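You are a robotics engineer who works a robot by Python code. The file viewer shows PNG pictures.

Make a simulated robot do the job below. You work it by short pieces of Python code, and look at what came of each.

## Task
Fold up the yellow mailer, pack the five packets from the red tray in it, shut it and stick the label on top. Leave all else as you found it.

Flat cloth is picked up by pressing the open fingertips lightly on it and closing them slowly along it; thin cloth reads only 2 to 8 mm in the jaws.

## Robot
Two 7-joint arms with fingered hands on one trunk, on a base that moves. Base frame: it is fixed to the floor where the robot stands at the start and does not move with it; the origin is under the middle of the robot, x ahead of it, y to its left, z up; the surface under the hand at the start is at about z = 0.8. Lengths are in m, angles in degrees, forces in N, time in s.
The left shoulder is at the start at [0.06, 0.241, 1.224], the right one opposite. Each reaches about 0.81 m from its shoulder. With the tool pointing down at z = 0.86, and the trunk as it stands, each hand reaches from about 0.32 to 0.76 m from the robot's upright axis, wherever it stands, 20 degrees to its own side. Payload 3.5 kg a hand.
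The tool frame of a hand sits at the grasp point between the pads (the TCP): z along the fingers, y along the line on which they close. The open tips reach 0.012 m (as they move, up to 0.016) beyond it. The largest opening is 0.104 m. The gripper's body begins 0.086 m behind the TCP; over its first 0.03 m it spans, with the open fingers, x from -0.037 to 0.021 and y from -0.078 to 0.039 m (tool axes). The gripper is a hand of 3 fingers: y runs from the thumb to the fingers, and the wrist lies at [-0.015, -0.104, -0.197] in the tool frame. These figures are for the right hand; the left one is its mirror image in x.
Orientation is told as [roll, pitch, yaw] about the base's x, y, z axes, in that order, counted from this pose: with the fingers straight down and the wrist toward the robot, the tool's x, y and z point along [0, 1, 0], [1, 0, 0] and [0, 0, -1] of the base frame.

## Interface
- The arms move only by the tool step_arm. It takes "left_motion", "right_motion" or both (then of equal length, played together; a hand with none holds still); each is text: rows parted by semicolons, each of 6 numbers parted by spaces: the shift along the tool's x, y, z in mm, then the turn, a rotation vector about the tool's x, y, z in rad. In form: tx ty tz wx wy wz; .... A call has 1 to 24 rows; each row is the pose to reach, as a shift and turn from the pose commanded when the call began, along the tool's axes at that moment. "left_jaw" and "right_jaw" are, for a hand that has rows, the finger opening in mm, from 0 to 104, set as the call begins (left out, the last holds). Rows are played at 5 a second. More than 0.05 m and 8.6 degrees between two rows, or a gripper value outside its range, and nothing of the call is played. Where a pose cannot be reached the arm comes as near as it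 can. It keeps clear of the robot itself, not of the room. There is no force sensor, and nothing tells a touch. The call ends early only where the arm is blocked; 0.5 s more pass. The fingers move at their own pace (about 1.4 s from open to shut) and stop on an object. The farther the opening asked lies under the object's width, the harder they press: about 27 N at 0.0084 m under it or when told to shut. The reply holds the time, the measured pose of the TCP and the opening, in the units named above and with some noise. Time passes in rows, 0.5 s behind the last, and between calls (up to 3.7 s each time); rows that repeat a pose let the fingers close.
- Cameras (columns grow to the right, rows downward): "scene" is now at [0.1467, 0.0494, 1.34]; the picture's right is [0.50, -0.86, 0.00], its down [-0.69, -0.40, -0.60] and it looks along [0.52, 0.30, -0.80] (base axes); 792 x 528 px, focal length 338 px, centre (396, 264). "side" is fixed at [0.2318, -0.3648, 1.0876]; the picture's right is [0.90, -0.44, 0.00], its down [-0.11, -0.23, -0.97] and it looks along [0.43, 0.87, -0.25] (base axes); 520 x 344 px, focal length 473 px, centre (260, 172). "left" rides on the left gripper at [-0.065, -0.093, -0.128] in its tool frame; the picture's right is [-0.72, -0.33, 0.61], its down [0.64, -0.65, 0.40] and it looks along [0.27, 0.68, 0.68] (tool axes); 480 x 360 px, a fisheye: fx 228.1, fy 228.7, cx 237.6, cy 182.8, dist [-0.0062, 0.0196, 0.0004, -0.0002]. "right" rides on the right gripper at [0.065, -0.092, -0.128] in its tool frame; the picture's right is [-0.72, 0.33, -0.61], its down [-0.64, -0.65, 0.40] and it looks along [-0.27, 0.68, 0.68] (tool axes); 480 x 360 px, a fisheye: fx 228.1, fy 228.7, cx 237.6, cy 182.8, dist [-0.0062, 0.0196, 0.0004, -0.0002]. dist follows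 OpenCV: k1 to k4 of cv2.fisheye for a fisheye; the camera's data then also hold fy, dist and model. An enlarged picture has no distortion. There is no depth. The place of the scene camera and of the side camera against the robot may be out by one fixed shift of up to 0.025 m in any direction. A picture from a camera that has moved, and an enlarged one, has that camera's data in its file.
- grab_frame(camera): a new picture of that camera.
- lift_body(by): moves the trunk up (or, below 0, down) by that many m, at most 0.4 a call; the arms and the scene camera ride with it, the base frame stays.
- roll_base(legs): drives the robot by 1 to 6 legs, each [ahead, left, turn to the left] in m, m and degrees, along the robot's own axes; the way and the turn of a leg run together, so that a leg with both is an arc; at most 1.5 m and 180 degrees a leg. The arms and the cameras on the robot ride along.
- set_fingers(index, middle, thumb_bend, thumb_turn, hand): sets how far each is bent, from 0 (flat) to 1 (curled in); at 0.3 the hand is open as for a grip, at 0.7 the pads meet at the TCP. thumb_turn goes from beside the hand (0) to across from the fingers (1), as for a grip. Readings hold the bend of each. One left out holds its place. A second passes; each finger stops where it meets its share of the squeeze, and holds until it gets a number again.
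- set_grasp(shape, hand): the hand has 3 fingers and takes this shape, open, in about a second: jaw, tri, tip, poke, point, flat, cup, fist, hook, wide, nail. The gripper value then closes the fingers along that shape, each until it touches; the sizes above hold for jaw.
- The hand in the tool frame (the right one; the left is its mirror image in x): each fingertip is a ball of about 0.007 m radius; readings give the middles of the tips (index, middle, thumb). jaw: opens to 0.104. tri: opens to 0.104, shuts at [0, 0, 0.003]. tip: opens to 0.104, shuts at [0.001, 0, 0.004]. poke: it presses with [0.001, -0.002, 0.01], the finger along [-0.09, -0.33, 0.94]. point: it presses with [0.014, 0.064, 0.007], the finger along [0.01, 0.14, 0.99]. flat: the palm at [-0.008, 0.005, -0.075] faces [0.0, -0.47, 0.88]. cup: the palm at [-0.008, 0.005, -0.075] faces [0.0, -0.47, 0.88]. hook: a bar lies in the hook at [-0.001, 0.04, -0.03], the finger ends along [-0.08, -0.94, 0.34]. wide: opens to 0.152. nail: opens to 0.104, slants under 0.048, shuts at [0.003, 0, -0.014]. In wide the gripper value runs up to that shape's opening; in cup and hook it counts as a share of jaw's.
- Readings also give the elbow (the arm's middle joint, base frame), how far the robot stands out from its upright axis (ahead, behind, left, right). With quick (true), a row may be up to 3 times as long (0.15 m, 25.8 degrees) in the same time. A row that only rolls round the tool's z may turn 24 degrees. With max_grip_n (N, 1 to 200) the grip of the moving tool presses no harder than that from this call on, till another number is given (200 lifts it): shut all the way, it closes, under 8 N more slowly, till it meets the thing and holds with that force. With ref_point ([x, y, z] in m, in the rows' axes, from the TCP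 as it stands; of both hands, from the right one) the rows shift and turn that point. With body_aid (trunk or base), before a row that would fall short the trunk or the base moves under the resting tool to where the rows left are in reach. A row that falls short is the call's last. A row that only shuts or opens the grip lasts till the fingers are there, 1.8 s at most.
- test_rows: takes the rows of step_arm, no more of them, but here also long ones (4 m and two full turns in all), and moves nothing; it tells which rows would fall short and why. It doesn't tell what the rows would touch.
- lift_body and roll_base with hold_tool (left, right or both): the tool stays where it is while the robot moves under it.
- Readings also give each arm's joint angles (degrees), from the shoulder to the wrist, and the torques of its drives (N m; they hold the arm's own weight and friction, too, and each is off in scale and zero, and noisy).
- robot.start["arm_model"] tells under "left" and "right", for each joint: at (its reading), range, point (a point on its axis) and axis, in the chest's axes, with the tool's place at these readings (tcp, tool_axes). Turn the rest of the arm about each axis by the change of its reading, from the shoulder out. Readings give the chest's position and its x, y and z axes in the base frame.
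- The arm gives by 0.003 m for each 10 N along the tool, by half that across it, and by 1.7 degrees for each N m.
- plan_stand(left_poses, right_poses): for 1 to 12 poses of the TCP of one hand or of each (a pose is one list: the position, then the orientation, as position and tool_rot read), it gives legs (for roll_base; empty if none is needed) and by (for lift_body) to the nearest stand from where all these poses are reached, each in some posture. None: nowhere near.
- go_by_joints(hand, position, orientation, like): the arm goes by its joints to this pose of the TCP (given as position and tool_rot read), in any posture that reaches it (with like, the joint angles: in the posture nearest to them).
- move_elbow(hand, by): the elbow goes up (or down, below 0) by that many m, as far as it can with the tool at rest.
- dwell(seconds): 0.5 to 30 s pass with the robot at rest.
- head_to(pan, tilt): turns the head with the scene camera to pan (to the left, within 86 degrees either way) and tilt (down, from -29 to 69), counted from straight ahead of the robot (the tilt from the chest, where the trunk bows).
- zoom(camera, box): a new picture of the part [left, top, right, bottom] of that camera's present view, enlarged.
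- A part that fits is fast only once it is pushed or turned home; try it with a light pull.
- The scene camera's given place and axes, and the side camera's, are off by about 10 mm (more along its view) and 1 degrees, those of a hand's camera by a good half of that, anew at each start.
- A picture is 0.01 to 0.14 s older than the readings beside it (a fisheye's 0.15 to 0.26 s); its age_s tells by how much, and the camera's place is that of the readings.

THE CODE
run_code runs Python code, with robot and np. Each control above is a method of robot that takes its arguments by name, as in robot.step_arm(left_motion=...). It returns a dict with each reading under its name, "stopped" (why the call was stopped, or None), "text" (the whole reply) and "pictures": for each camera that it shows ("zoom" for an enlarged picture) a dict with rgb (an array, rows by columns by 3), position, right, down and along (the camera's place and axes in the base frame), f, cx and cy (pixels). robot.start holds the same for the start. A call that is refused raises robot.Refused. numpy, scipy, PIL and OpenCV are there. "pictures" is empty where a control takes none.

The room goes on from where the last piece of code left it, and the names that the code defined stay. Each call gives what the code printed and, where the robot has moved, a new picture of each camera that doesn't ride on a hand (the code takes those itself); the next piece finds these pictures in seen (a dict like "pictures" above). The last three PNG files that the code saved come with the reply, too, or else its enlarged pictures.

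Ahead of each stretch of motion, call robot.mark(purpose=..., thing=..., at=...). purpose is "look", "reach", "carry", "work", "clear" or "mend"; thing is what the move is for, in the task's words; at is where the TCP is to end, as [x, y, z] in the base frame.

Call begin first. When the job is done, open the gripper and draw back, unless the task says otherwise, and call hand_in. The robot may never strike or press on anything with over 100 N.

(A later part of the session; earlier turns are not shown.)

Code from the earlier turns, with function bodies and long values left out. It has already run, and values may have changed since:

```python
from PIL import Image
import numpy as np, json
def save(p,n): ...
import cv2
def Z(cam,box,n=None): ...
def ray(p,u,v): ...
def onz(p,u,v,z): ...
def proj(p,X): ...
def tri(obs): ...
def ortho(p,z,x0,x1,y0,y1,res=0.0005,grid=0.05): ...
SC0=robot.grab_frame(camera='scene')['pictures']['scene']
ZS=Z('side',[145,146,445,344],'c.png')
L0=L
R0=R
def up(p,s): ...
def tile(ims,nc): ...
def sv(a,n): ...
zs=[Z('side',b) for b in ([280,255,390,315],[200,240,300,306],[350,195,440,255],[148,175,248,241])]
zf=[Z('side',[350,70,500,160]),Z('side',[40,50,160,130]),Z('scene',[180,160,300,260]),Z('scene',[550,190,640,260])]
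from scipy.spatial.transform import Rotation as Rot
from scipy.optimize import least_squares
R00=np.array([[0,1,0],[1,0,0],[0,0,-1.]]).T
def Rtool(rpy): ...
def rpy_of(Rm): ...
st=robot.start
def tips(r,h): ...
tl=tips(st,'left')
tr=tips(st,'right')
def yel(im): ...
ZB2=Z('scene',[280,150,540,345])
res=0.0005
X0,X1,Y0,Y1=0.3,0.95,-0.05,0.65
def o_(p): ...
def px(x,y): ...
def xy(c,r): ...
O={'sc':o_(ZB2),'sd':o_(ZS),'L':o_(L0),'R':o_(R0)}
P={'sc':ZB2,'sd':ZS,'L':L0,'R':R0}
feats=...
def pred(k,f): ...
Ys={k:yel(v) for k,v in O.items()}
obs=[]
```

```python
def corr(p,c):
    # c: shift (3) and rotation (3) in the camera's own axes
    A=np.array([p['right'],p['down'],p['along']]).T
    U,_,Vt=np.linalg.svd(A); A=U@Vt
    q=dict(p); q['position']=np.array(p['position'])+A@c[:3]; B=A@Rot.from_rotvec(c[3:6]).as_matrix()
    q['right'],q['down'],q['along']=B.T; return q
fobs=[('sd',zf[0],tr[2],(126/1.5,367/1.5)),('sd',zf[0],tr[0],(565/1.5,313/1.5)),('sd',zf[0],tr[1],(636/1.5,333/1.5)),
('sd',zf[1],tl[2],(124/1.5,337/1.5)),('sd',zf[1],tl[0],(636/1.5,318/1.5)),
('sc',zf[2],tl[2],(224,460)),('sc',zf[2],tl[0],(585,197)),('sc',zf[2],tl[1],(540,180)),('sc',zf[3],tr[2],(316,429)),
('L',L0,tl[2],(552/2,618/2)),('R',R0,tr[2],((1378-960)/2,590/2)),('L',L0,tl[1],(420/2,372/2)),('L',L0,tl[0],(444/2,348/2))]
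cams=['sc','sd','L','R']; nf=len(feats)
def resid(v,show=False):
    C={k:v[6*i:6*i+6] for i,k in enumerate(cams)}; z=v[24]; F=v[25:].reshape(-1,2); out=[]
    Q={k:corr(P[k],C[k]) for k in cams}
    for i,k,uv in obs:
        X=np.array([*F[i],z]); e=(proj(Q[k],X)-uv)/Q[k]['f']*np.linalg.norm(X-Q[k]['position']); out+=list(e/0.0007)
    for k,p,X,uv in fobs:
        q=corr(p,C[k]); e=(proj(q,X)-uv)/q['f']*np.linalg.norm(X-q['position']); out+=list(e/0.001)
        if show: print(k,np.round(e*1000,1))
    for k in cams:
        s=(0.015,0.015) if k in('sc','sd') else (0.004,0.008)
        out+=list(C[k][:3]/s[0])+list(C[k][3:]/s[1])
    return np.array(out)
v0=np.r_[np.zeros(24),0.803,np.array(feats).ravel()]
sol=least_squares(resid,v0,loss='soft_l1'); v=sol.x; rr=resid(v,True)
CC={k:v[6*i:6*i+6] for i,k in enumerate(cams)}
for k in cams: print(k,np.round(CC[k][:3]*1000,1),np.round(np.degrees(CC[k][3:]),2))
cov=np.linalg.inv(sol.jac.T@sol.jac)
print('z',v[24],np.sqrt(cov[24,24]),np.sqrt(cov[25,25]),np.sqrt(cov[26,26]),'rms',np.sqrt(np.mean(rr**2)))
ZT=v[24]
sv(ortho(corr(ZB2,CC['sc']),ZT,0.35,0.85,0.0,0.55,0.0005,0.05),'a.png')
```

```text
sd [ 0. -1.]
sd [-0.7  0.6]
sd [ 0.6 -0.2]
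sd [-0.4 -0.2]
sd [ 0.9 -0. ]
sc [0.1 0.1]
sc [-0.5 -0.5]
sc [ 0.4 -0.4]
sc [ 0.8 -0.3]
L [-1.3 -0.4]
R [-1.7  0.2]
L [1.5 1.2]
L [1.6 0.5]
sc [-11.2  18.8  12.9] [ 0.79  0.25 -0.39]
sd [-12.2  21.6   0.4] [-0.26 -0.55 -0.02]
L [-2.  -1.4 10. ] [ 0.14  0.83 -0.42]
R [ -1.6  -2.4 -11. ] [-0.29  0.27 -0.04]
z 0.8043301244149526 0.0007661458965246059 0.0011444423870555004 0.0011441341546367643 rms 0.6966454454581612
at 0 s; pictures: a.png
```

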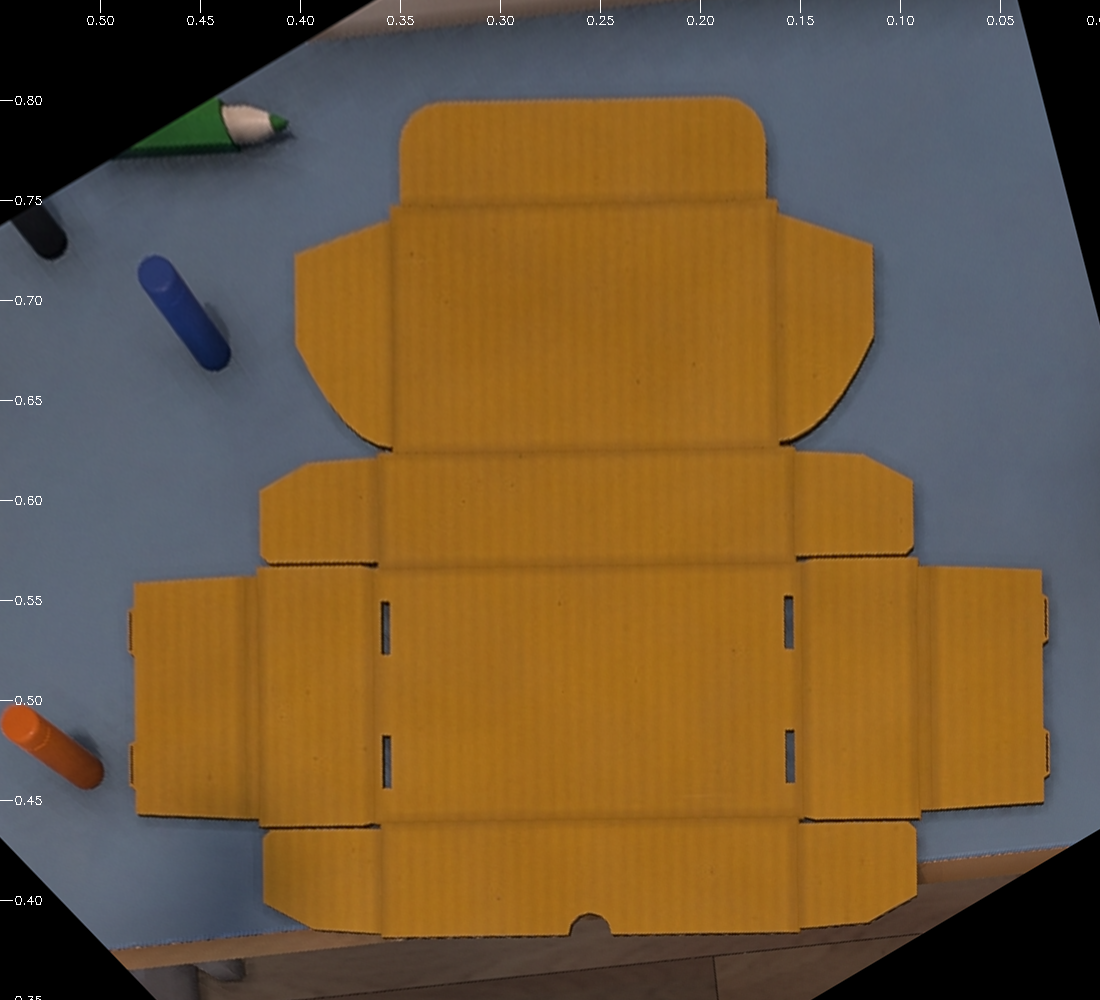

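```python
def Acam(p): return np.array([p['right'],p['down'],p['along']]).T
SH={'sc':Acam(ZB2)@CC['sc'][:3],'sd':Acam(ZS)@CC['sd'][:3]}
print(SH)
def fix(p,k):
    if k in SH:
        q=corr(p,np.r_[0,0,0,CC[k][3:]]); q['position']=q['position']+SH[k]; return q
    return corr(p,CC[k])
NAME={'sc':'scene','sd':'side','L':'left','R':'right'}
def ZZ(k,box=None):
    if box is None: p=robot.grab_frame(camera=NAME[k])['pictures'][NAME[k]]
    else: p=robot.zoom(camera=NAME[k],box=[int(b) for b in box])['pictures']['zoom']
    return fix(p,k)
h1=ZZ('sd',[0,0,170,112]); h2=ZZ('sc',[100,100,300,260])
def grid(im,step=100,s=1):
    im=np.ascontiguousarray(im).copy()
    for x in range(0,im.shape[1],step): cv2.line(im,(x,0),(x,8),(0,255,0),1); cv2.putText(im,str(x),(x+2,20),0,0.4,(0,255,0),1)
    for y in range(0,im.shape[0],step): cv2.line(im,(0,y),(8,y),(0,255,0),1); cv2.putText(im,str(y),(10,y+4),0,0.4,(0,255,0),1)
    return im
# left hand seen on its own y-z plane
def planeview(p,o,ex,ey,w,h,res):
    U,V=np.meshgrid(np.arange(w[0],w[1],res),np.arange(h[0],h[1],res))
    uv=proj(p,o+U[...,None]*ex+V[...,None]*ey).astype('float32')
    return cv2.remap(np.asarray(p['rgb']).astype('uint8'),uv[...,0],uv[...,1],cv2.INTER_CUBIC)
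RL=Rtool(st['left_tool_rot']); pl=np.array(st['left_position'])
im=planeview(h1,pl+RL[:,0]*-0.008,RL[:,1],RL[:,2],(-0.1,0.1),(-0.14,0.02),0.0002)
im=np.clip(im*1.8,0,255).astype('uint8')
sv(grid(im,50),'a.png')
e=ZZ('sc',[180,180,620,473])
sv(ortho(e,0.801,0.33,0.6,-0.2,0.65,0.0006,0.05),'b.png')
sv(ortho(fix(SC0,'sc'),0.801,0.3,0.95,-0.35,0.9,0.001),'c.png')
```

```text
{'sc': array([-0.01194162,  0.00602692, -0.02158287]), 'sd': array([-0.01314788,  0.00085024, -0.02104827])}
at 0 s; pictures: a.png, b.png, c.png
```

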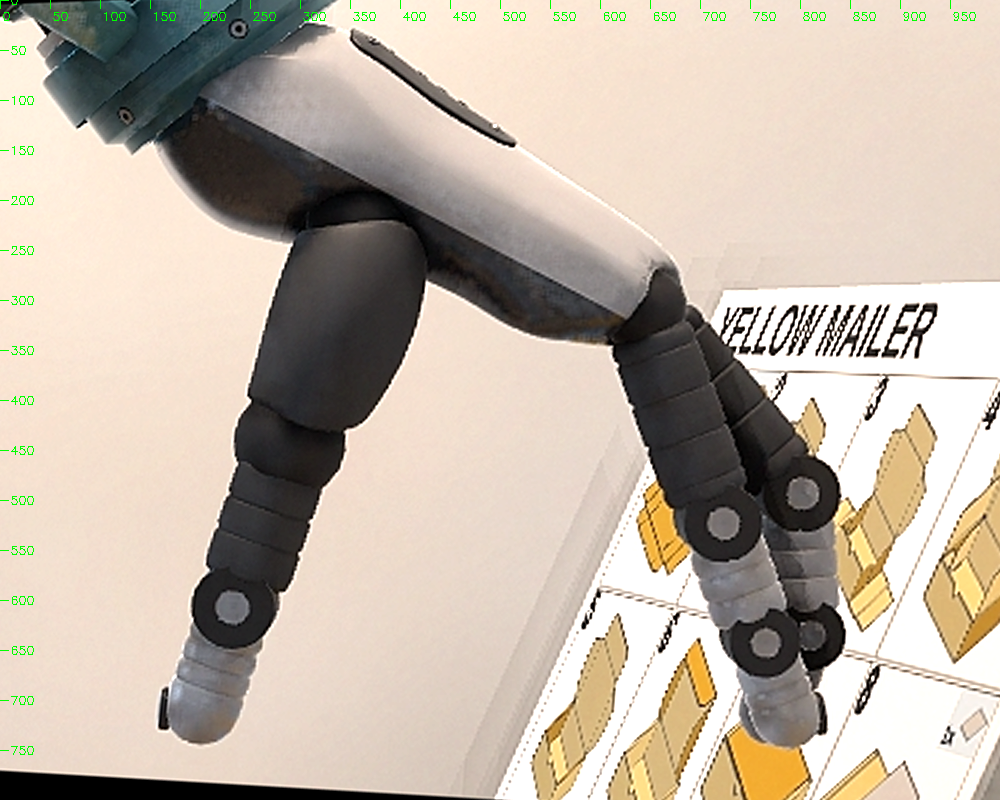

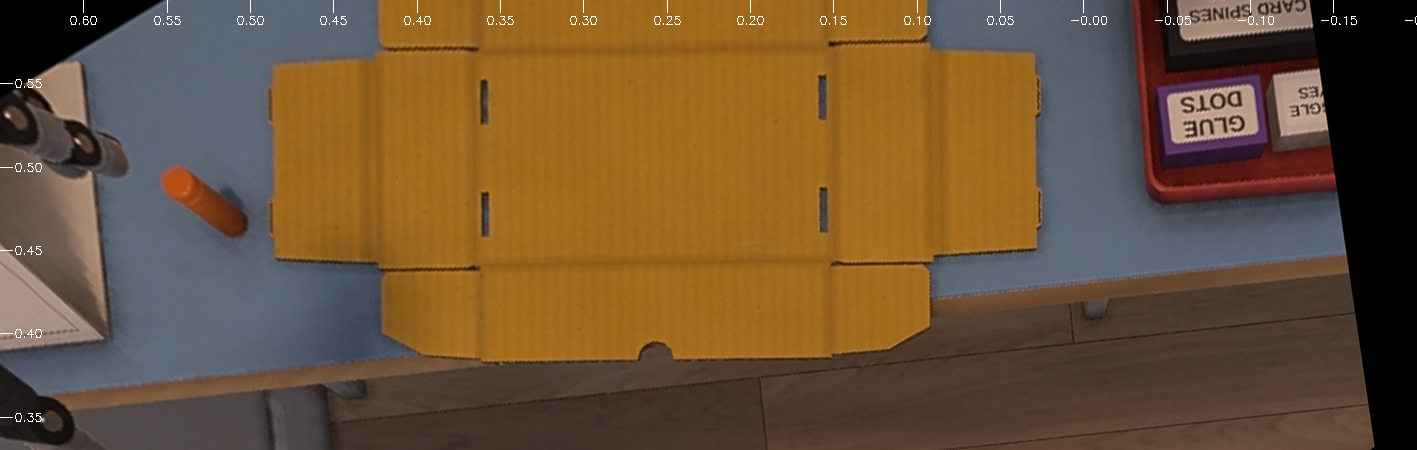

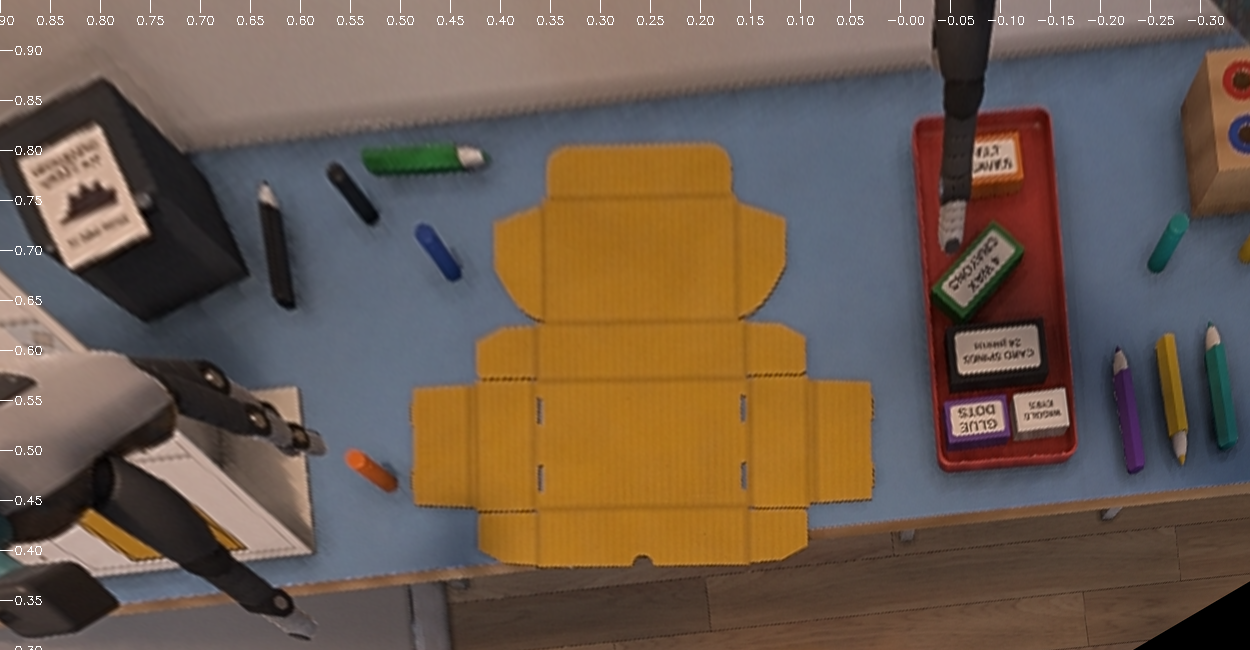

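```python
AM=st['arm_model']
def fk(h,q,full=False):
    m=AM[h]; Rm=np.eye(3); t=np.zeros(3); pts=[];axs=[]
    for i in range(7):
        a=np.array(m['axis'][i]);a=a/np.linalg.norm(a); p=np.array(m['point'][i])
        pts.append(Rm@p+t); axs.append(Rm@a)
        Ri=Rot.from_rotvec(a*np.radians(q[i]-m['at'][i])).as_matrix()
        t=t+Rm@(p-Ri@p); Rm=Rm@Ri
    X=Rm@np.array(m['tcp'])+t; T=Rm@np.array(m['tool_axes']).T
    return (X,T,np.array(pts),np.array(axs)) if full else (X,T)
def Rz(a): return Rot.from_euler('z',a,degrees=True).as_matrix()
def Rx(a): return Rot.from_euler('x',a,degrees=True).as_matrix()
def Ry(a): return Rot.from_euler('y',a,degrees=True).as_matrix()
CH0=(np.array(st['chest position']),np.array(st['chest axes']).T)
def chest(x,y,hd,dz=0): return (Rz(hd)@CH0[0]+[x,y,dz],Rz(hd)@CH0[1])
def ik(h,pos,Rm,ch,q0,w=0.02):
    p=ch[1].T@(pos-ch[0]); Rr=ch[1].T@Rm; rg=np.array(AM[h]['range']); q=np.array(q0,float)
    mid=rg.mean(1); half=(rg[:,1]-rg[:,0])/2
    for it in range(80):
        X,T,pts,axs=fk(h,q,True)
        e=np.r_[p-X,0.3*Rot.from_matrix(Rr@T.T).as_rotvec()]
        J=np.vstack([np.cross(axs,X-pts).T,0.3*axs.T])
        Ji=J.T@np.linalg.inv(J@J.T+1e-4*np.eye(6))
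        g=-((q-mid)/half)**5*(0.3 if it<60 else 0)
        dq=Ji@e+(np.eye(7)-Ji@J)@g
        n=np.abs(dq).max(); dq*=min(1,0.25/max(n,1e-9))
        q=np.clip(q+np.degrees(dq),rg[:,0],rg[:,1])
    X,T,pts,axs=fk(h,q,True)
    err=np.linalg.norm(p-X)+0.3*Rot.from_matrix(Rr@T.T).magnitude()
    return q,err,np.minimum(q-rg[:,0],rg[:,1]-q).min(),ch[0]+ch[1]@pts[3]
BO=np.array([0.436,0.225,0.801]); BY=6.3
def B(X,Y,Zz): return BO+Rz(BY)@np.array([X,Y,Zz])
def RB(yaw=0,pre=np.eye(3)): return Rz(BY)@pre@Rz(yaw)@R00
fl=np.array([0.012,0.105,-0.03]); fll=fl*[-1,1,1]
def at(tip,Rm,off): return tip-Rm@off,Rm
keys={'left':[('press0',np.array([0.476,0.295,0.815]),RB(-60,Ry(-10))),('press',B(-0.027,0.04,0.014),RB(-60,Ry(-10))),('rock',B(-0.027,0.04,0.014),RB(-60,Ry(-30))),
 ('ear',B(0,0.15,0.03),RB(0,Rx(-25))),('side',*at(B(-0.045,0.15,-0.012),RB(-50),fll)),('pinch',B(0,0.07,0.03),RB(-90))],
 'right':[('lid0',*at(B(0.13,-0.075,0.02),RB(95),fl)),('lid1',*at(B(0.04,-0.075,0.065),RB(105),fl)),('front',*at(B(-0.11,-0.05,-0.02),RB(50),fl)),
 ('ear',B(0,-0.15,0.03),RB(0,Rx(25))),('side',*at(B(-0.045,-0.19,-0.012),RB(65),fl)),('pinch',B(0,-0.103,0.03),RB(90)),('pk1',np.array([0.76,-0.09,0.82]),RB(0)),('pk2',np.array([0.53,-0.13,0.82]),RB(0)),('put',B(0.05,0.05,0.02),RB(0))]}
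for stand in [(0,0,0),(-0.04,0.10,6),(-0.07,0.17,6)]:
    print(stand); ch=chest(*stand)
    for h in keys:
        q=AM[h]['at']
        for n,p,Rm in keys[h]:
            q,err,mg,el=ik(h,p,Rm,ch,q)
            print('  ',h,n,np.round(q).astype(int),'err %.3f margin %.0f'%(err,mg),'elbow',np.round(el,2))
```

```text
(0, 0, 0)
   left press0 [ 18  50 -23  98  70 -50 -43] err 0.000 margin 46 elbow [0.13 0.46 1.03]
   left press [  5  58 -25 115  59 -42 -27] err 0.000 margin 29 elbow [0.08 0.49 1.05]
   left rock [-11  56 -20 119  32 -21 -20] err 0.000 margin 25 elbow [0.03 0.49 1.05]
   left ear [-13  56   4 106  66 -41  20] err 0.000 margin 38 elbow [0.03 0.49 1.05]
   left side [-22  43  22  95  82 -62 -68] err 0.000 margin 44 elbow [-0.02  0.45  1.02]
   left pinch [ 33  55 -37  91  93 -70 -70] err 0.000 margin 45 elbow [0.17 0.48 1.06]
   right lid0 [ 70 -14 -63  10  92 -63 -92] err 0.084 margin 8 elbow [ 0.32 -0.14  1.11]
   right lid1 [ 75 -19 -60   5  89 -74 -99] err 0.016 margin 3 elbow [ 0.32 -0.12  1.13]
   right front [ 170  -23  -59    2   87 -115 -172] err 1.704 margin 0 elbow [ 0.12 -0.1   1.48]
   right ear [ 170  -23  -61    2   83  -92 -172] err 1.584 margin 0 elbow [ 0.12 -0.1   1.48]
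   right side [ 170  -23  -67    2   78  -92 -172] err 1.748 margin 0 elbow [ 0.12 -0.1   1.48]
   right pinch [ 170  -23  -63    2   82 -103 -172] err 1.530 margin 0 elbow [ 0.12 -0.1   1.48]
   right pk1 [ 170  -23  -42    2  102  -96 -172] err 1.753 margin 0 elbow [ 0.12 -0.1   1.49]
   right pk2 [ 170  -23  -54    2   90 -115 -172] err 1.616 margin 0 elbow [ 0.12 -0.1   1.49]
   right put [ 170  -23  -57    2   86  -94 -172] err 1.699 margin 0 elbow [ 0.12 -0.1   1.48]
(-0.04, 0.1, 6)
   left press0 [ 39  32 -44  88  56 -52 -31] err 0.000 margin 55 elbow [0.14 0.5  1.01]
   left press [ 32  37 -49 106  45 -52 -15] err 0.000 margin 38 elbow [0.1  0.52 1.  ]
   left rock [ 18  38 -46 112  19 -36 -12] err 0.000 margin 32 elbow [0.05 0.52 0.98]
   left ear [ 15  41 -22 106  43 -52  35] err 0.000 margin 38 elbow [0.04 0.54 1.  ]
   left side [ 10  63 -36 102  76 -35 -35] err 0.000 margin 42 elbow [-0.    0.61  1.07]
   left pinch [ 53  35 -57  80  87 -68 -61] err 0.000 margin 47 elbow [0.18 0.52 1.05]
   right lid0 [ 69   6 -61  22  94 -70 -93] err 0.072 margin 20 elbow [ 0.32 -0.11  1.09]
   right lid1 [  72    3  -54   19   88  -81 -100] err 0.000 margin 17 elbow [ 0.33 -0.09  1.11]
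   right front [ 15  34 -56 117  18 -55  12] err 0.000 margin 27 elbow [ 0.12 -0.28  0.97]
   right ear [ 26  26 -41 106  21 -60  55] err 0.000 margin 38 elbow [ 0.17 -0.24  0.97]
   right side [ 33  53 -57  98  76 -42 -38] err 0.000 margin 46 elbow [ 0.17 -0.35  1.05]
   right pinch [ 58  20 -65  75  81 -63 -50] err 0.000 margin 43 elbow [ 0.29 -0.19  1.05]
   right pk1 [ 73  13 -89  18  80 -32  10] err 0.101 margin 16 elbow [ 0.32 -0.14  1.1 ]
   right pk2 [ 54  52 -71  95  34 -52  55] err 0.000 margin 49 elbow [ 0.23 -0.34  1.09]
   right put [ 63 -16 -81  50  18 -70  75] err 0.000 margin 7 elbow [0.27 0.   1.07]
(-0.07, 0.17, 6)
   left press0 [ 46  22 -52  80  51 -50 -25] err 0.000 margin 45 elbow [0.15 0.53 1.01]
   left press [ 40  27 -57  98  39 -53  -7] err 0.000 margin 46 elbow [0.12 0.55 1.  ]
   left rock [ 28  28 -55 105  10 -40  -3] err 0.000 margin 39 elbow [0.07 0.55 0.97]
   left ear [ 24  32 -31 103  33 -56  43] err 0.000 margin 41 elbow [0.05 0.57 0.98]
   left side [ 22  56 -48 104  60 -39 -16] err 0.000 margin 40 elbow [0.01 0.66 1.05]
   left pinch [ 58  23 -61  71  84 -66 -57] err 0.000 margin 46 elbow [0.19 0.53 1.05]
   right lid0 [ 69  12 -59  23  95 -73 -98] err 0.095 margin 21 elbow [ 0.29 -0.07  1.1 ]
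   right lid1 [  72   12  -54   23   90  -85 -103] err 0.024 margin 21 elbow [ 0.3  -0.07  1.11]
   right front [ 15  45 -51 116  31 -47   5] err 0.000 margin 28 elbow [ 0.09 -0.26  1.  ]
   right ear [ 26  34 -35 102  34 -54  46] err 0.000 margin 42 elbow [ 0.14 -0.21  0.99]
   right side [ 27  53 -42  88  87 -51 -58] err 0.000 margin 56 elbow [ 0.13 -0.28  1.04]
   right pinch [ 57  26 -59  71  86 -68 -61] err 0.000 margin 47 elbow [ 0.25 -0.15  1.06]
   right pk1 [ 71  17 -81  16  82 -33  -1] err 0.143 margin 14 elbow [ 0.29 -0.09  1.1 ]
   right pk2 [ 55  55 -68  84  45 -43  39] err 0.000 margin 60 elbow [ 0.19 -0.28  1.1 ]
   right put [ 61  -2 -77  64  18 -71  70] err 0.000 margin 21 elbow [0.26 0.   1.06]
at 0 s; pictures: none, as the robot has not moved
```

```python
SEED={'left':[30,35,-45,95,45,-55,0],'right':[45,35,-55,85,50,-55,0]}
for stand in [(0.0,0.13,6,0),(0.0,0.13,6,-0.07),(0.02,0.13,10,-0.05),(0.03,0.16,6,-0.05)]:
    print(stand); ch=chest(*stand)
    for h in keys:
        for n,p,Rm in keys[h]:
            q,err,mg,el=ik(h,p,Rm,ch,SEED[h])
            print('  ',h,n,np.round(q).astype(int),'err %.3f margin %.0f'%(err,mg),'elbow',np.round(el,2))
def pl_(h,skip=()): return [[float(x) for x in np.r_[p,rpy_of(Rm)]] for n,p,Rm in keys[h] if n not in skip]
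print(robot.plan_stand(left_poses=pl_('left'),right_poses=pl_('right',('pk1',)))['text'])
print(robot.plan_stand(left_poses=pl_('left'),right_poses=pl_('right'))['text'])
a=ZZ('sc',[160,230,560,496]); save(a,'a.png'); a=ZZ('sd',[60,140,360,338]); sv(np.clip(up(a,2)*1.6,0,255),'b.png')
```

```text
(0.0, 0.13, 6, 0)
   left press0 [ 38  36 -52  99  49 -49 -18] err 0.000 margin 45 elbow [0.17 0.55 1.01]
   left press [ 29  38 -53 115  35 -53  -5] err 0.000 margin 29 elbow [0.13 0.55 1.  ]
   left rock [ 14  38 -50 119   6 -40  -3] err 0.000 margin 25 elbow [0.07 0.55 0.98]
   left ear [ 11  45 -27 116  35 -51  47] err 0.000 margin 28 elbow [0.05 0.58 1.  ]
   left side [  8  69 -44 112  63 -27 -18] err 0.000 margin 32 elbow [0.03 0.65 1.1 ]
   left pinch [ 50  38 -60  93  83 -64 -51] err 0.000 margin 51 elbow [0.2  0.56 1.05]
   right lid0 [  72    0  -50    3   87  -74 -106] err 0.029 margin 1 elbow [ 0.36 -0.05  1.12]
   right lid1 [ 64  22 -62  56  94 -78 -83] err 0.000 margin 37 elbow [ 0.34 -0.16  1.08]
   right front [ 11  43 -60 124  13 -52  19] err 0.000 margin 20 elbow [ 0.14 -0.28  0.99]
   right ear [ 21  36 -43 116  20 -59  61] err 0.000 margin 28 elbow [ 0.19 -0.25  0.98]
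   right side [ 24  61 -53 105  76 -38 -40] err 0.000 margin 39 elbow [ 0.18 -0.35  1.07]
   right pinch [ 54  29 -65  90  78 -62 -44] err 0.000 margin 52 elbow [ 0.31 -0.2   1.04]
   right pk1 [ 74   7 -70   2  78 -32 -10] err 0.040 margin 0 elbow [ 0.37 -0.08  1.12]
   right pk2 [ 31  54 -44 104  30 -57  44] err 0.000 margin 40 elbow [ 0.21 -0.32  1.06]
   right put [ 56  -7 -79  71  12 -80  77] err 0.000 margin 16 elbow [ 0.31 -0.02  1.04]
(0.0, 0.13, 6, -0.07)
   left press0 [ 46  40 -53 108  53 -57 -10] err 0.000 margin 36 elbow [0.18 0.57 0.97]
   left press [ 40  42 -56 124  40 -61   4] err 0.000 margin 20 elbow [0.16 0.58 0.96]
   left rock [ 21  41 -49 130  12 -52   0] err 0.000 margin 14 elbow [0.09 0.56 0.92]
   left ear [ 18  53 -28 125  40 -59  56] err 0.000 margin 19 elbow [0.07 0.61 0.97]
   left side [  8  79 -39 123  65 -31 -10] err 0.000 margin 21 elbow [0.03 0.67 1.08]
   left pinch [ 59  41 -62 100  88 -67 -43] err 0.000 margin 44 elbow [0.22 0.58 1.02]
   right lid0 [ 76   3 -49  11  85 -80 -97] err 0.001 margin 9 elbow [ 0.37 -0.07  1.07]
   right lid1 [ 71  27 -65  65 100 -80 -75] err 0.000 margin 35 elbow [ 0.35 -0.19  1.04]
   right front [ 19  46 -62 137  17 -64  25] err 0.000 margin 7 elbow [ 0.17 -0.3   0.93]
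   right ear [ 33  42 -48 125  27 -68  69] err 0.000 margin 19 elbow [ 0.23 -0.27  0.95]
   right side [ 28  68 -50 117  77 -43 -31] err 0.000 margin 27 elbow [ 0.18 -0.36  1.03]
   right pinch [ 62  32 -67  97  83 -65 -36] err 0.000 margin 47 elbow [ 0.33 -0.22  1.01]
   right pk1 [ 81   9 -57   5  63 -41  -8] err 0.009 margin 3 elbow [ 0.38 -0.1   1.09]
   right pk2 [ 40  61 -47 112  38 -64  47] err 0.000 margin 32 elbow [ 0.22 -0.34  1.03]
   right put [ 70  -4 -85  80  26 -87  83] err 0.000 margin 19 elbow [ 0.35 -0.02  1.02]
(0.02, 0.13, 10, -0.05)
   left press0 [ 44  36 -55 106  51 -56 -12] err 0.000 margin 38 elbow [0.18 0.56 0.98]
   left press [ 37  38 -58 122  38 -60   1] err 0.000 margin 22 elbow [0.15 0.57 0.96]
   left rock [ 19  38 -52 128  11 -49  -4] err 0.000 margin 16 elbow [0.08 0.56 0.93]
   left ear [ 18  48 -31 123  38 -58  52] err 0.000 margin 21 elbow [0.07 0.6  0.97]
   left side [ 11  72 -41 121  64 -34 -15] err 0.000 margin 23 elbow [0.02 0.66 1.07]
   left pinch [ 57  37 -64  99  85 -66 -45] err 0.000 margin 45 elbow [0.21 0.57 1.02]
   right lid0 [ 64  22 -55  47  91 -76 -81] err 0.000 margin 39 elbow [ 0.39 -0.14  1.03]
   right lid1 [ 64  36 -63  77  98 -76 -70] err 0.000 margin 39 elbow [ 0.37 -0.21  1.05]
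   right front [  9  49 -60 138   8 -60  28] err 0.000 margin 6 elbow [ 0.18 -0.3   0.96]
   right ear [ 21  44 -41 130  21 -66  71] err 0.000 margin 14 elbow [ 0.23 -0.28  0.96]
   right side [ 20  75 -52 120  73 -32 -27] err 0.000 margin 24 elbow [ 0.21 -0.37  1.08]
   right pinch [ 56  39 -65 105  79 -63 -32] err 0.000 margin 39 elbow [ 0.35 -0.23  1.02]
   right pk1 [ 65  28 -47  44  44 -51  13] err 0.000 margin 42 elbow [ 0.39 -0.17  1.05]
   right pk2 [ 27  68 -40 118  34 -59  54] err 0.000 margin 26 elbow [ 0.23 -0.35  1.06]
   right put [ 62   0 -81  87  18 -92  83] err 0.000 margin 23 elbow [ 0.36 -0.03  1.01]
(0.03, 0.16, 6, -0.05)
   left press0 [ 41  38 -55 113  44 -57  -4] err 0.000 margin 31 elbow [0.2  0.59 0.97]
   left press [ 34  38 -58 126  31 -63   8] err 0.000 margin 18 elbow [0.18 0.59 0.96]
   left rock [ 15  36 -53 131   2 -53   1] err 0.000 margin 13 elbow [0.1  0.57 0.92]
   left ear [ 11  49 -29 130  31 -60  59] err 0.000 margin 14 elbow [0.08 0.63 0.97]
   left side [  4  76 -41 128  47 -30   3] err 0.000 margin 16 elbow [0.05 0.69 1.08]
   left pinch [ 55  40 -64 106  81 -64 -37] err 0.000 margin 38 elbow [0.24 0.6  1.02]
   right lid0 [ 66  20 -56  44  92 -77 -84] err 0.000 margin 38 elbow [ 0.38 -0.13  1.04]
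   right lid1 [ 65  35 -65  76  99 -78 -73] err 0.000 margin 37 elbow [ 0.36 -0.2   1.05]
   right front [  9  53 -60 138  11 -56  25] err 0.000 margin 6 elbow [ 0.16 -0.29  0.97]
   right ear [ 21  46 -42 130  25 -64  68] err 0.000 margin 14 elbow [ 0.21 -0.27  0.96]
   right side [ 21  74 -51 117  81 -35 -37] err 0.000 margin 27 elbow [ 0.19 -0.35  1.08]
   right pinch [ 56  39 -66 105  81 -63 -36] err 0.000 margin 39 elbow [ 0.33 -0.22  1.02]
   right pk1 [ 68  24 -47  39  47 -50   7] err 0.000 margin 37 elbow [ 0.38 -0.15  1.05]
   right pk2 [ 29  67 -41 115  37 -57  48] err 0.000 margin 29 elbow [ 0.21 -0.33  1.06]
   right put [ 60   1 -81  91  17 -93  81] err 0.000 margin 22 elbow [ 0.36 -0.02  1.  ]
legs: [[0.15, 0.15, 0.0]]
by: 0.0
legs: [[0.15, 0.15, 0.0], [0.0, 0.0, 15.0]]
by: 0.0
at 0 s; pictures: scene, side, a.png, b.png
```

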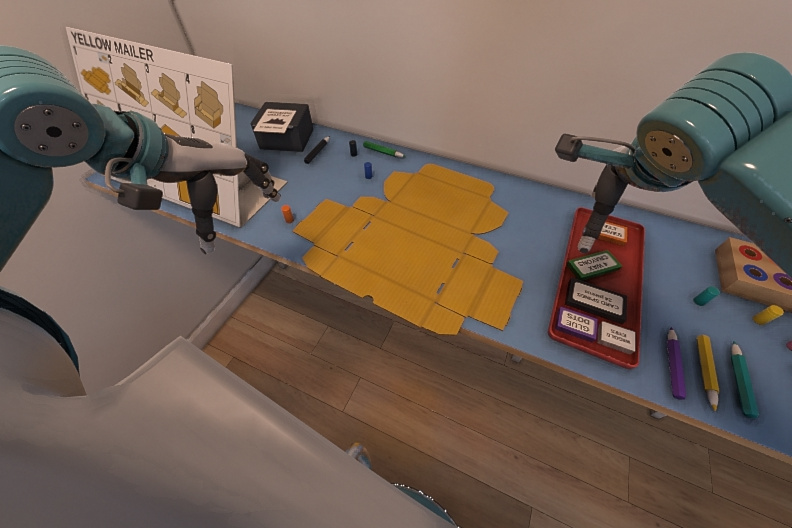

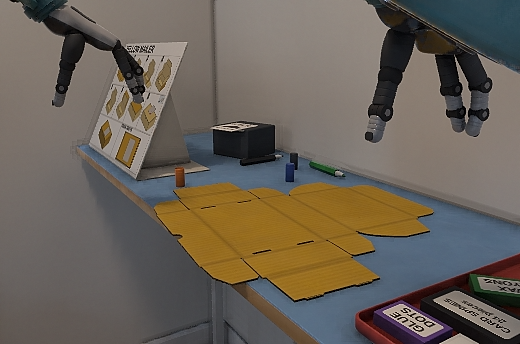

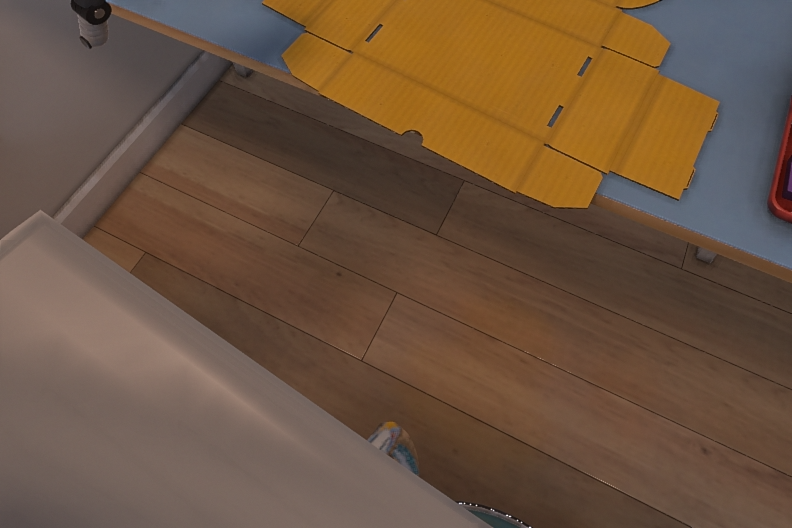

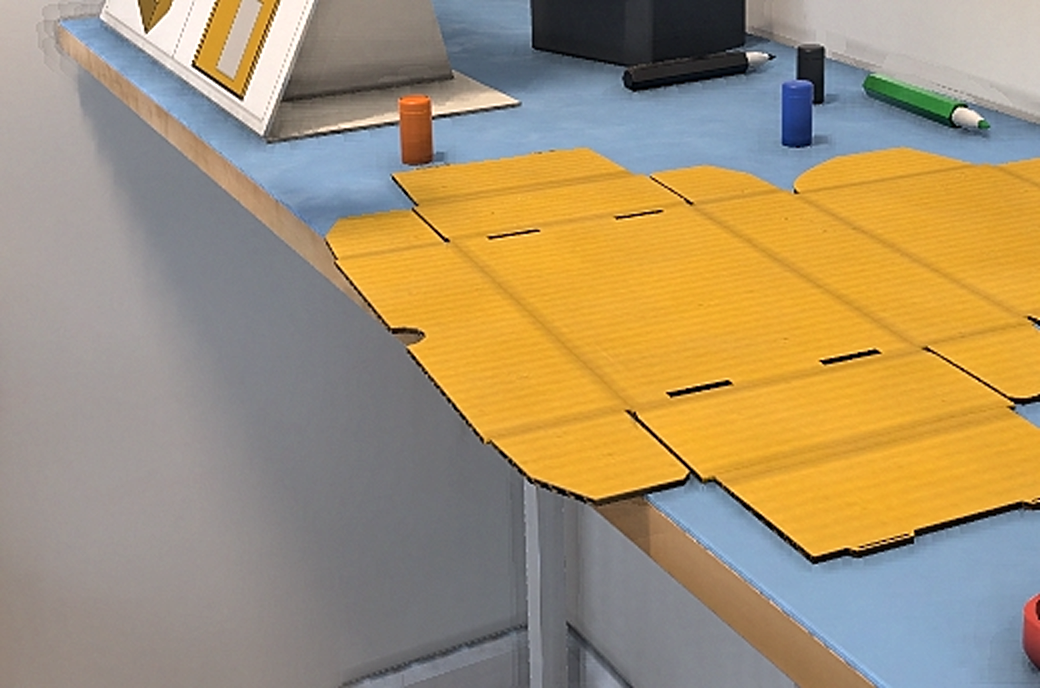

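```python
def read(n=6):
    rs=[robot.grab_frame(camera='left') for _ in range(n)]
    return rs
rs=read(8); print(rs[0].keys()); print(rs[0]['text'][:300])
try:
    print(np.std([r['left_position'] for r in rs],0),np.std([r['left_tool_rot'] for r in rs],0),np.std([r['left_joint torques'] for r in rs],0), [r['t'] for r in rs])
except Exception as ex: print('ex',ex)
for stand in [(0.03,0.13,11,0),(0.05,0.13,11,0)]:
    print(stand); ch=chest(*stand)
    for h in keys:
        for n,p,Rm in keys[h]:
            q,err,mg,el=ik(h,p,Rm,ch,SEED[h])
            print('  ',h,n,np.round(q).astype(int),'err %.3f margin %.0f'%(err,mg),'elbow',np.round(el,2))
```

```text
dict_keys(['stopped', 'text', 'taken', 'pictures'])
taken
ex 'left_position'
(0.03, 0.13, 11, 0)
   left press0 [ 38  33 -55 101  47 -51 -17] err 0.000 margin 43 elbow [0.17 0.55 1.01]
   left press [ 29  35 -56 116  34 -55  -6] err 0.000 margin 28 elbow [0.13 0.55 0.99]
   left rock [ 14  36 -53 120   7 -40  -6] err 0.000 margin 24 elbow [0.06 0.54 0.97]
   left ear [ 12  43 -31 117  34 -53  46] err 0.000 margin 27 elbow [0.05 0.58 1.  ]
   left side [ 10  66 -45 113  62 -31 -21] err 0.000 margin 31 elbow [0.02 0.65 1.08]
   left pinch [ 51  35 -63  95  81 -64 -50] err 0.000 margin 49 elbow [0.2  0.56 1.04]
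   right lid0 [ 59  20 -52  43  88 -72 -86] err 0.000 margin 41 elbow [ 0.39 -0.13  1.06]
   right lid1 [ 57  36 -61  76  94 -73 -74] err 0.000 margin 42 elbow [ 0.37 -0.21  1.07]
   right front [  3  47 -60 129   1 -52  29] err 0.000 margin 15 elbow [ 0.18 -0.29  1.  ]
   right ear [ 11  41 -38 125  14 -59  67] err 0.000 margin 19 elbow [ 0.21 -0.27  0.99]
   right side [ 16  71 -55 114  70 -26 -30] err 0.000 margin 30 elbow [ 0.22 -0.36  1.11]
   right pinch [ 48  39 -64 103  74 -59 -36] err 0.000 margin 41 elbow [ 0.34 -0.23  1.04]
   right pk1 [ 60  27 -45  42  43 -45  13] err 0.000 margin 40 elbow [ 0.39 -0.17  1.07]
   right pk2 [ 17  65 -38 114  26 -54  56] err 0.000 margin 30 elbow [ 0.23 -0.35  1.09]
   right put [ 49  -1 -73  84   4 -89  77] err 0.000 margin 22 elbow [ 0.33 -0.02  1.01]
(0.05, 0.13, 11, 0)
   left press0 [ 36  35 -55 106  45 -51 -15] err 0.000 margin 38 elbow [0.17 0.56 1.  ]
   left press [ 26  37 -56 120  31 -55  -4] err 0.000 margin 24 elbow [0.13 0.56 0.99]
   left rock [ 11  37 -53 123   3 -40  -5] err 0.000 margin 21 elbow [0.07 0.55 0.97]
   left ear [  8  45 -29 121  33 -52  47] err 0.000 margin 23 elbow [0.06 0.59 1.  ]
   left side [  7  69 -46 116  59 -27 -18] err 0.000 margin 28 elbow [0.03 0.65 1.1 ]
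   left pinch [ 49  37 -64 100  80 -63 -47] err 0.000 margin 44 elbow [0.21 0.57 1.04]
   right lid0 [ 56  25 -54  54  89 -71 -80] err 0.000 margin 44 elbow [ 0.4  -0.16  1.05]
   right lid1 [ 55  38 -61  82  94 -71 -70] err 0.000 margin 44 elbow [ 0.38 -0.22  1.07]
   right front [  1  47 -62 131  -3 -52  31] err 0.000 margin 13 elbow [ 0.18 -0.3   1.  ]
   right ear [  7  41 -38 128  11 -60  69] err 0.000 margin 16 elbow [ 0.22 -0.27  0.98]
   right side [ 14  73 -56 117  64 -24 -24] err 0.000 margin 27 elbow [ 0.24 -0.36  1.11]
   right pinch [ 46  40 -64 107  71 -59 -32] err 0.000 margin 37 elbow [ 0.35 -0.23  1.04]
   right pk1 [ 55  32 -45  54  40 -49  19] err 0.000 margin 52 elbow [ 0.39 -0.19  1.06]
   right pk2 [ 14  67 -37 118  23 -54  60] err 0.000 margin 26 elbow [ 0.25 -0.35  1.09]
   right put [ 45  -2 -72  87   0 -91  75] err 0.000 margin 21 elbow [ 0.34 -0.02  0.99]
at 0 s; pictures: none, as the robot has not moved
```

```python
LAST={}
def show(r,hs=('left','right'),more=False):
    LAST.update({k:v for k,v in r.items() if k!='pictures'})
    print('t',r.get('t'),'stopped:',r['stopped'])
    for h in hs:
        s=f"{h}: p{r[h+'_position']} r{r[h+'_tool_rot']} w{r[h+'_gripper_width']} b{r[h+'_bend']} q{r[h+'_joint angles']}"
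        if h in CMD:
            s+=' dev mm '+str(np.round((np.array(r[h+'_position'])-CMD[h][0])*1000,1))+' deg '+str(np.round(np.degrees(Rot.from_matrix(Rtool(r[h+'_tool_rot'])@CMD[h][1].T).as_rotvec()),1))
        print(s)
        if more: print('   tips(tool)',r[h+'_fingertips'],'tau',r[h+'_joint torques'],'elbow',r[h+'_elbow'])
CMD={}
robot.mark(purpose='reach',thing='yellow mailer',at=[0.476,0.295,0.815])
r=robot.roll_base(legs=[[0.0425,0.1285,11]],hold_tool='right'); show(r,more=True); print(r['robot x, y, heading'],r['chest position'],r['chest axes'])
r=robot.head_to(pan=2,tilt=54); show(r); print(r['head pan, tilt'])
```

```text
t 3.6 stopped: None
left: p[0.2606, 0.5875, 0.9895] r[-0.1, 0.1, 11.0] w0.1036 b[0.3, 0.3, 0.3, 0.97] q[-24.5, 44.8, 47.2, 143.8, 59.4, -87.6, 15.2]
   tips(tool) [[-0.0062, 0.058, 0.0029], [0.0107, 0.0586, 0.0048], [0.0008, -0.059, 0.0023]] tau [0.76, 6.45, 4.32, 2.39, -0.09, 0.6, -0.01] elbow [-0.083, 0.5836, 1.0414]
right: p[0.5672, -0.0142, 0.9874] r[-0.3, 0.1, 0.1] w0.1036 b[0.3, 0.3, 0.3, 0.97] q[59.7, 51.2, -53.4, 121.0, 39.1, -92.4, 65.2]
   tips(tool) [[0.0066, 0.0578, 0.0029], [-0.0109, 0.0597, 0.0037], [0.0, -0.0591, 0.002]] tau [12.73, 3.4, 5.43, 1.85, -0.5, 0.18, 0.12] elbow [0.3512, -0.2785, 1.1139]
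[0.0282, 0.1278, 11.0] [0.0688, 0.1393, 1.2262] [[0.9752, 0.191, -0.1121], [-0.1923, 0.9813, -0.0002], [0.11, 0.0217, 0.9937]]
t 4.9 stopped: None
left: p[0.2606, 0.5874, 0.9896] r[-0.1, 0.0, 11.0] w0.1036 b[0.3, 0.3, 0.3, 0.97] q[-24.5, 44.8, 47.2, 143.8, 59.4, -87.6, 15.2]
right: p[0.5672, -0.0143, 0.9874] r[-0.3, 0.1, 0.1] w0.1036 b[0.3, 0.3, 0.3, 0.97] q[59.7, 51.2, -53.4, 121.0, 39.1, -92.4, 65.2]
[2.1, 53.9]
at 5 s; pictures: scene, side
```

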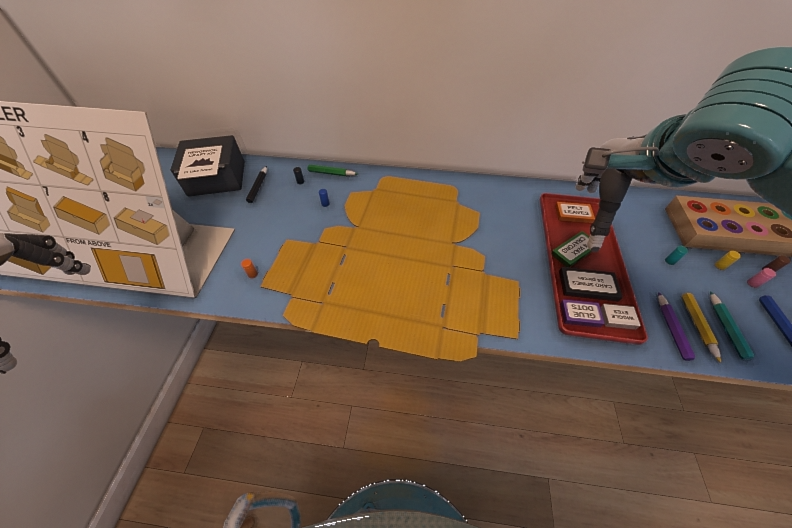

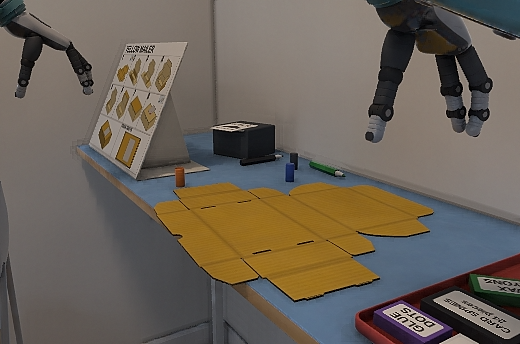

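```python
raw=lambda cam,box: robot.zoom(camera=cam,box=box)['pictures']['zoom']
c1=raw('scene',[0,110,200,300]); save(c1,'a.png')
ZB3=raw('scene',[245,165,545,365]); TR3=raw('scene',[510,185,700,350]); LB3=raw('scene',[160,125,270,205])
f3=[raw('scene',[560,200,640,260]),raw('scene',[0,225,110,300]),raw('side',[0,40,120,120])]
L3=robot.grab_frame(camera='left')['pictures']['left']; R3=robot.grab_frame(camera='right')['pictures']['right']
r3=dict(LAST)
sv(tile([grid(up(p,1)) for p in f3+[ZB3]],2),'b.png')
robot.mark(purpose='reach',thing='lid of the yellow mailer',at=[0.56,0.03,0.87])
r=robot.set_grasp(shape='flat',hand='right'); show(r,('right',),True)
hs=ZZ('sd',[330,0,520,150]); hc=ZZ('sc',[540,100,720,260]); hr=ZZ('R')
sv(tile([np.clip(up(hs,1.5)*1.5,0,255),np.clip(up(hc,1)*1.3,0,255),up(hr,1.4)],2),'c.png')
```

```text
t 5.8 stopped: None
right: p[0.5672, -0.0142, 0.9874] r[-0.2, 0.1, 0.1] w0.0 b[0.01, 0.04, 0.34, 0.16] q[59.7, 51.2, -53.4, 121.0, 39.1, -92.4, 65.2]
   tips(tool) [[0.0117, 0.0934, -0.0207], [-0.0103, 0.101, -0.015], [0.0491, 0.0503, -0.0441]] tau [12.79, 3.64, 5.64, 2.0, -0.65, 0.32, 0.28] elbow [0.3528, -0.2746, 1.1174]
at 6 s; pictures: scene, side, a.png, b.png, c.png
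```

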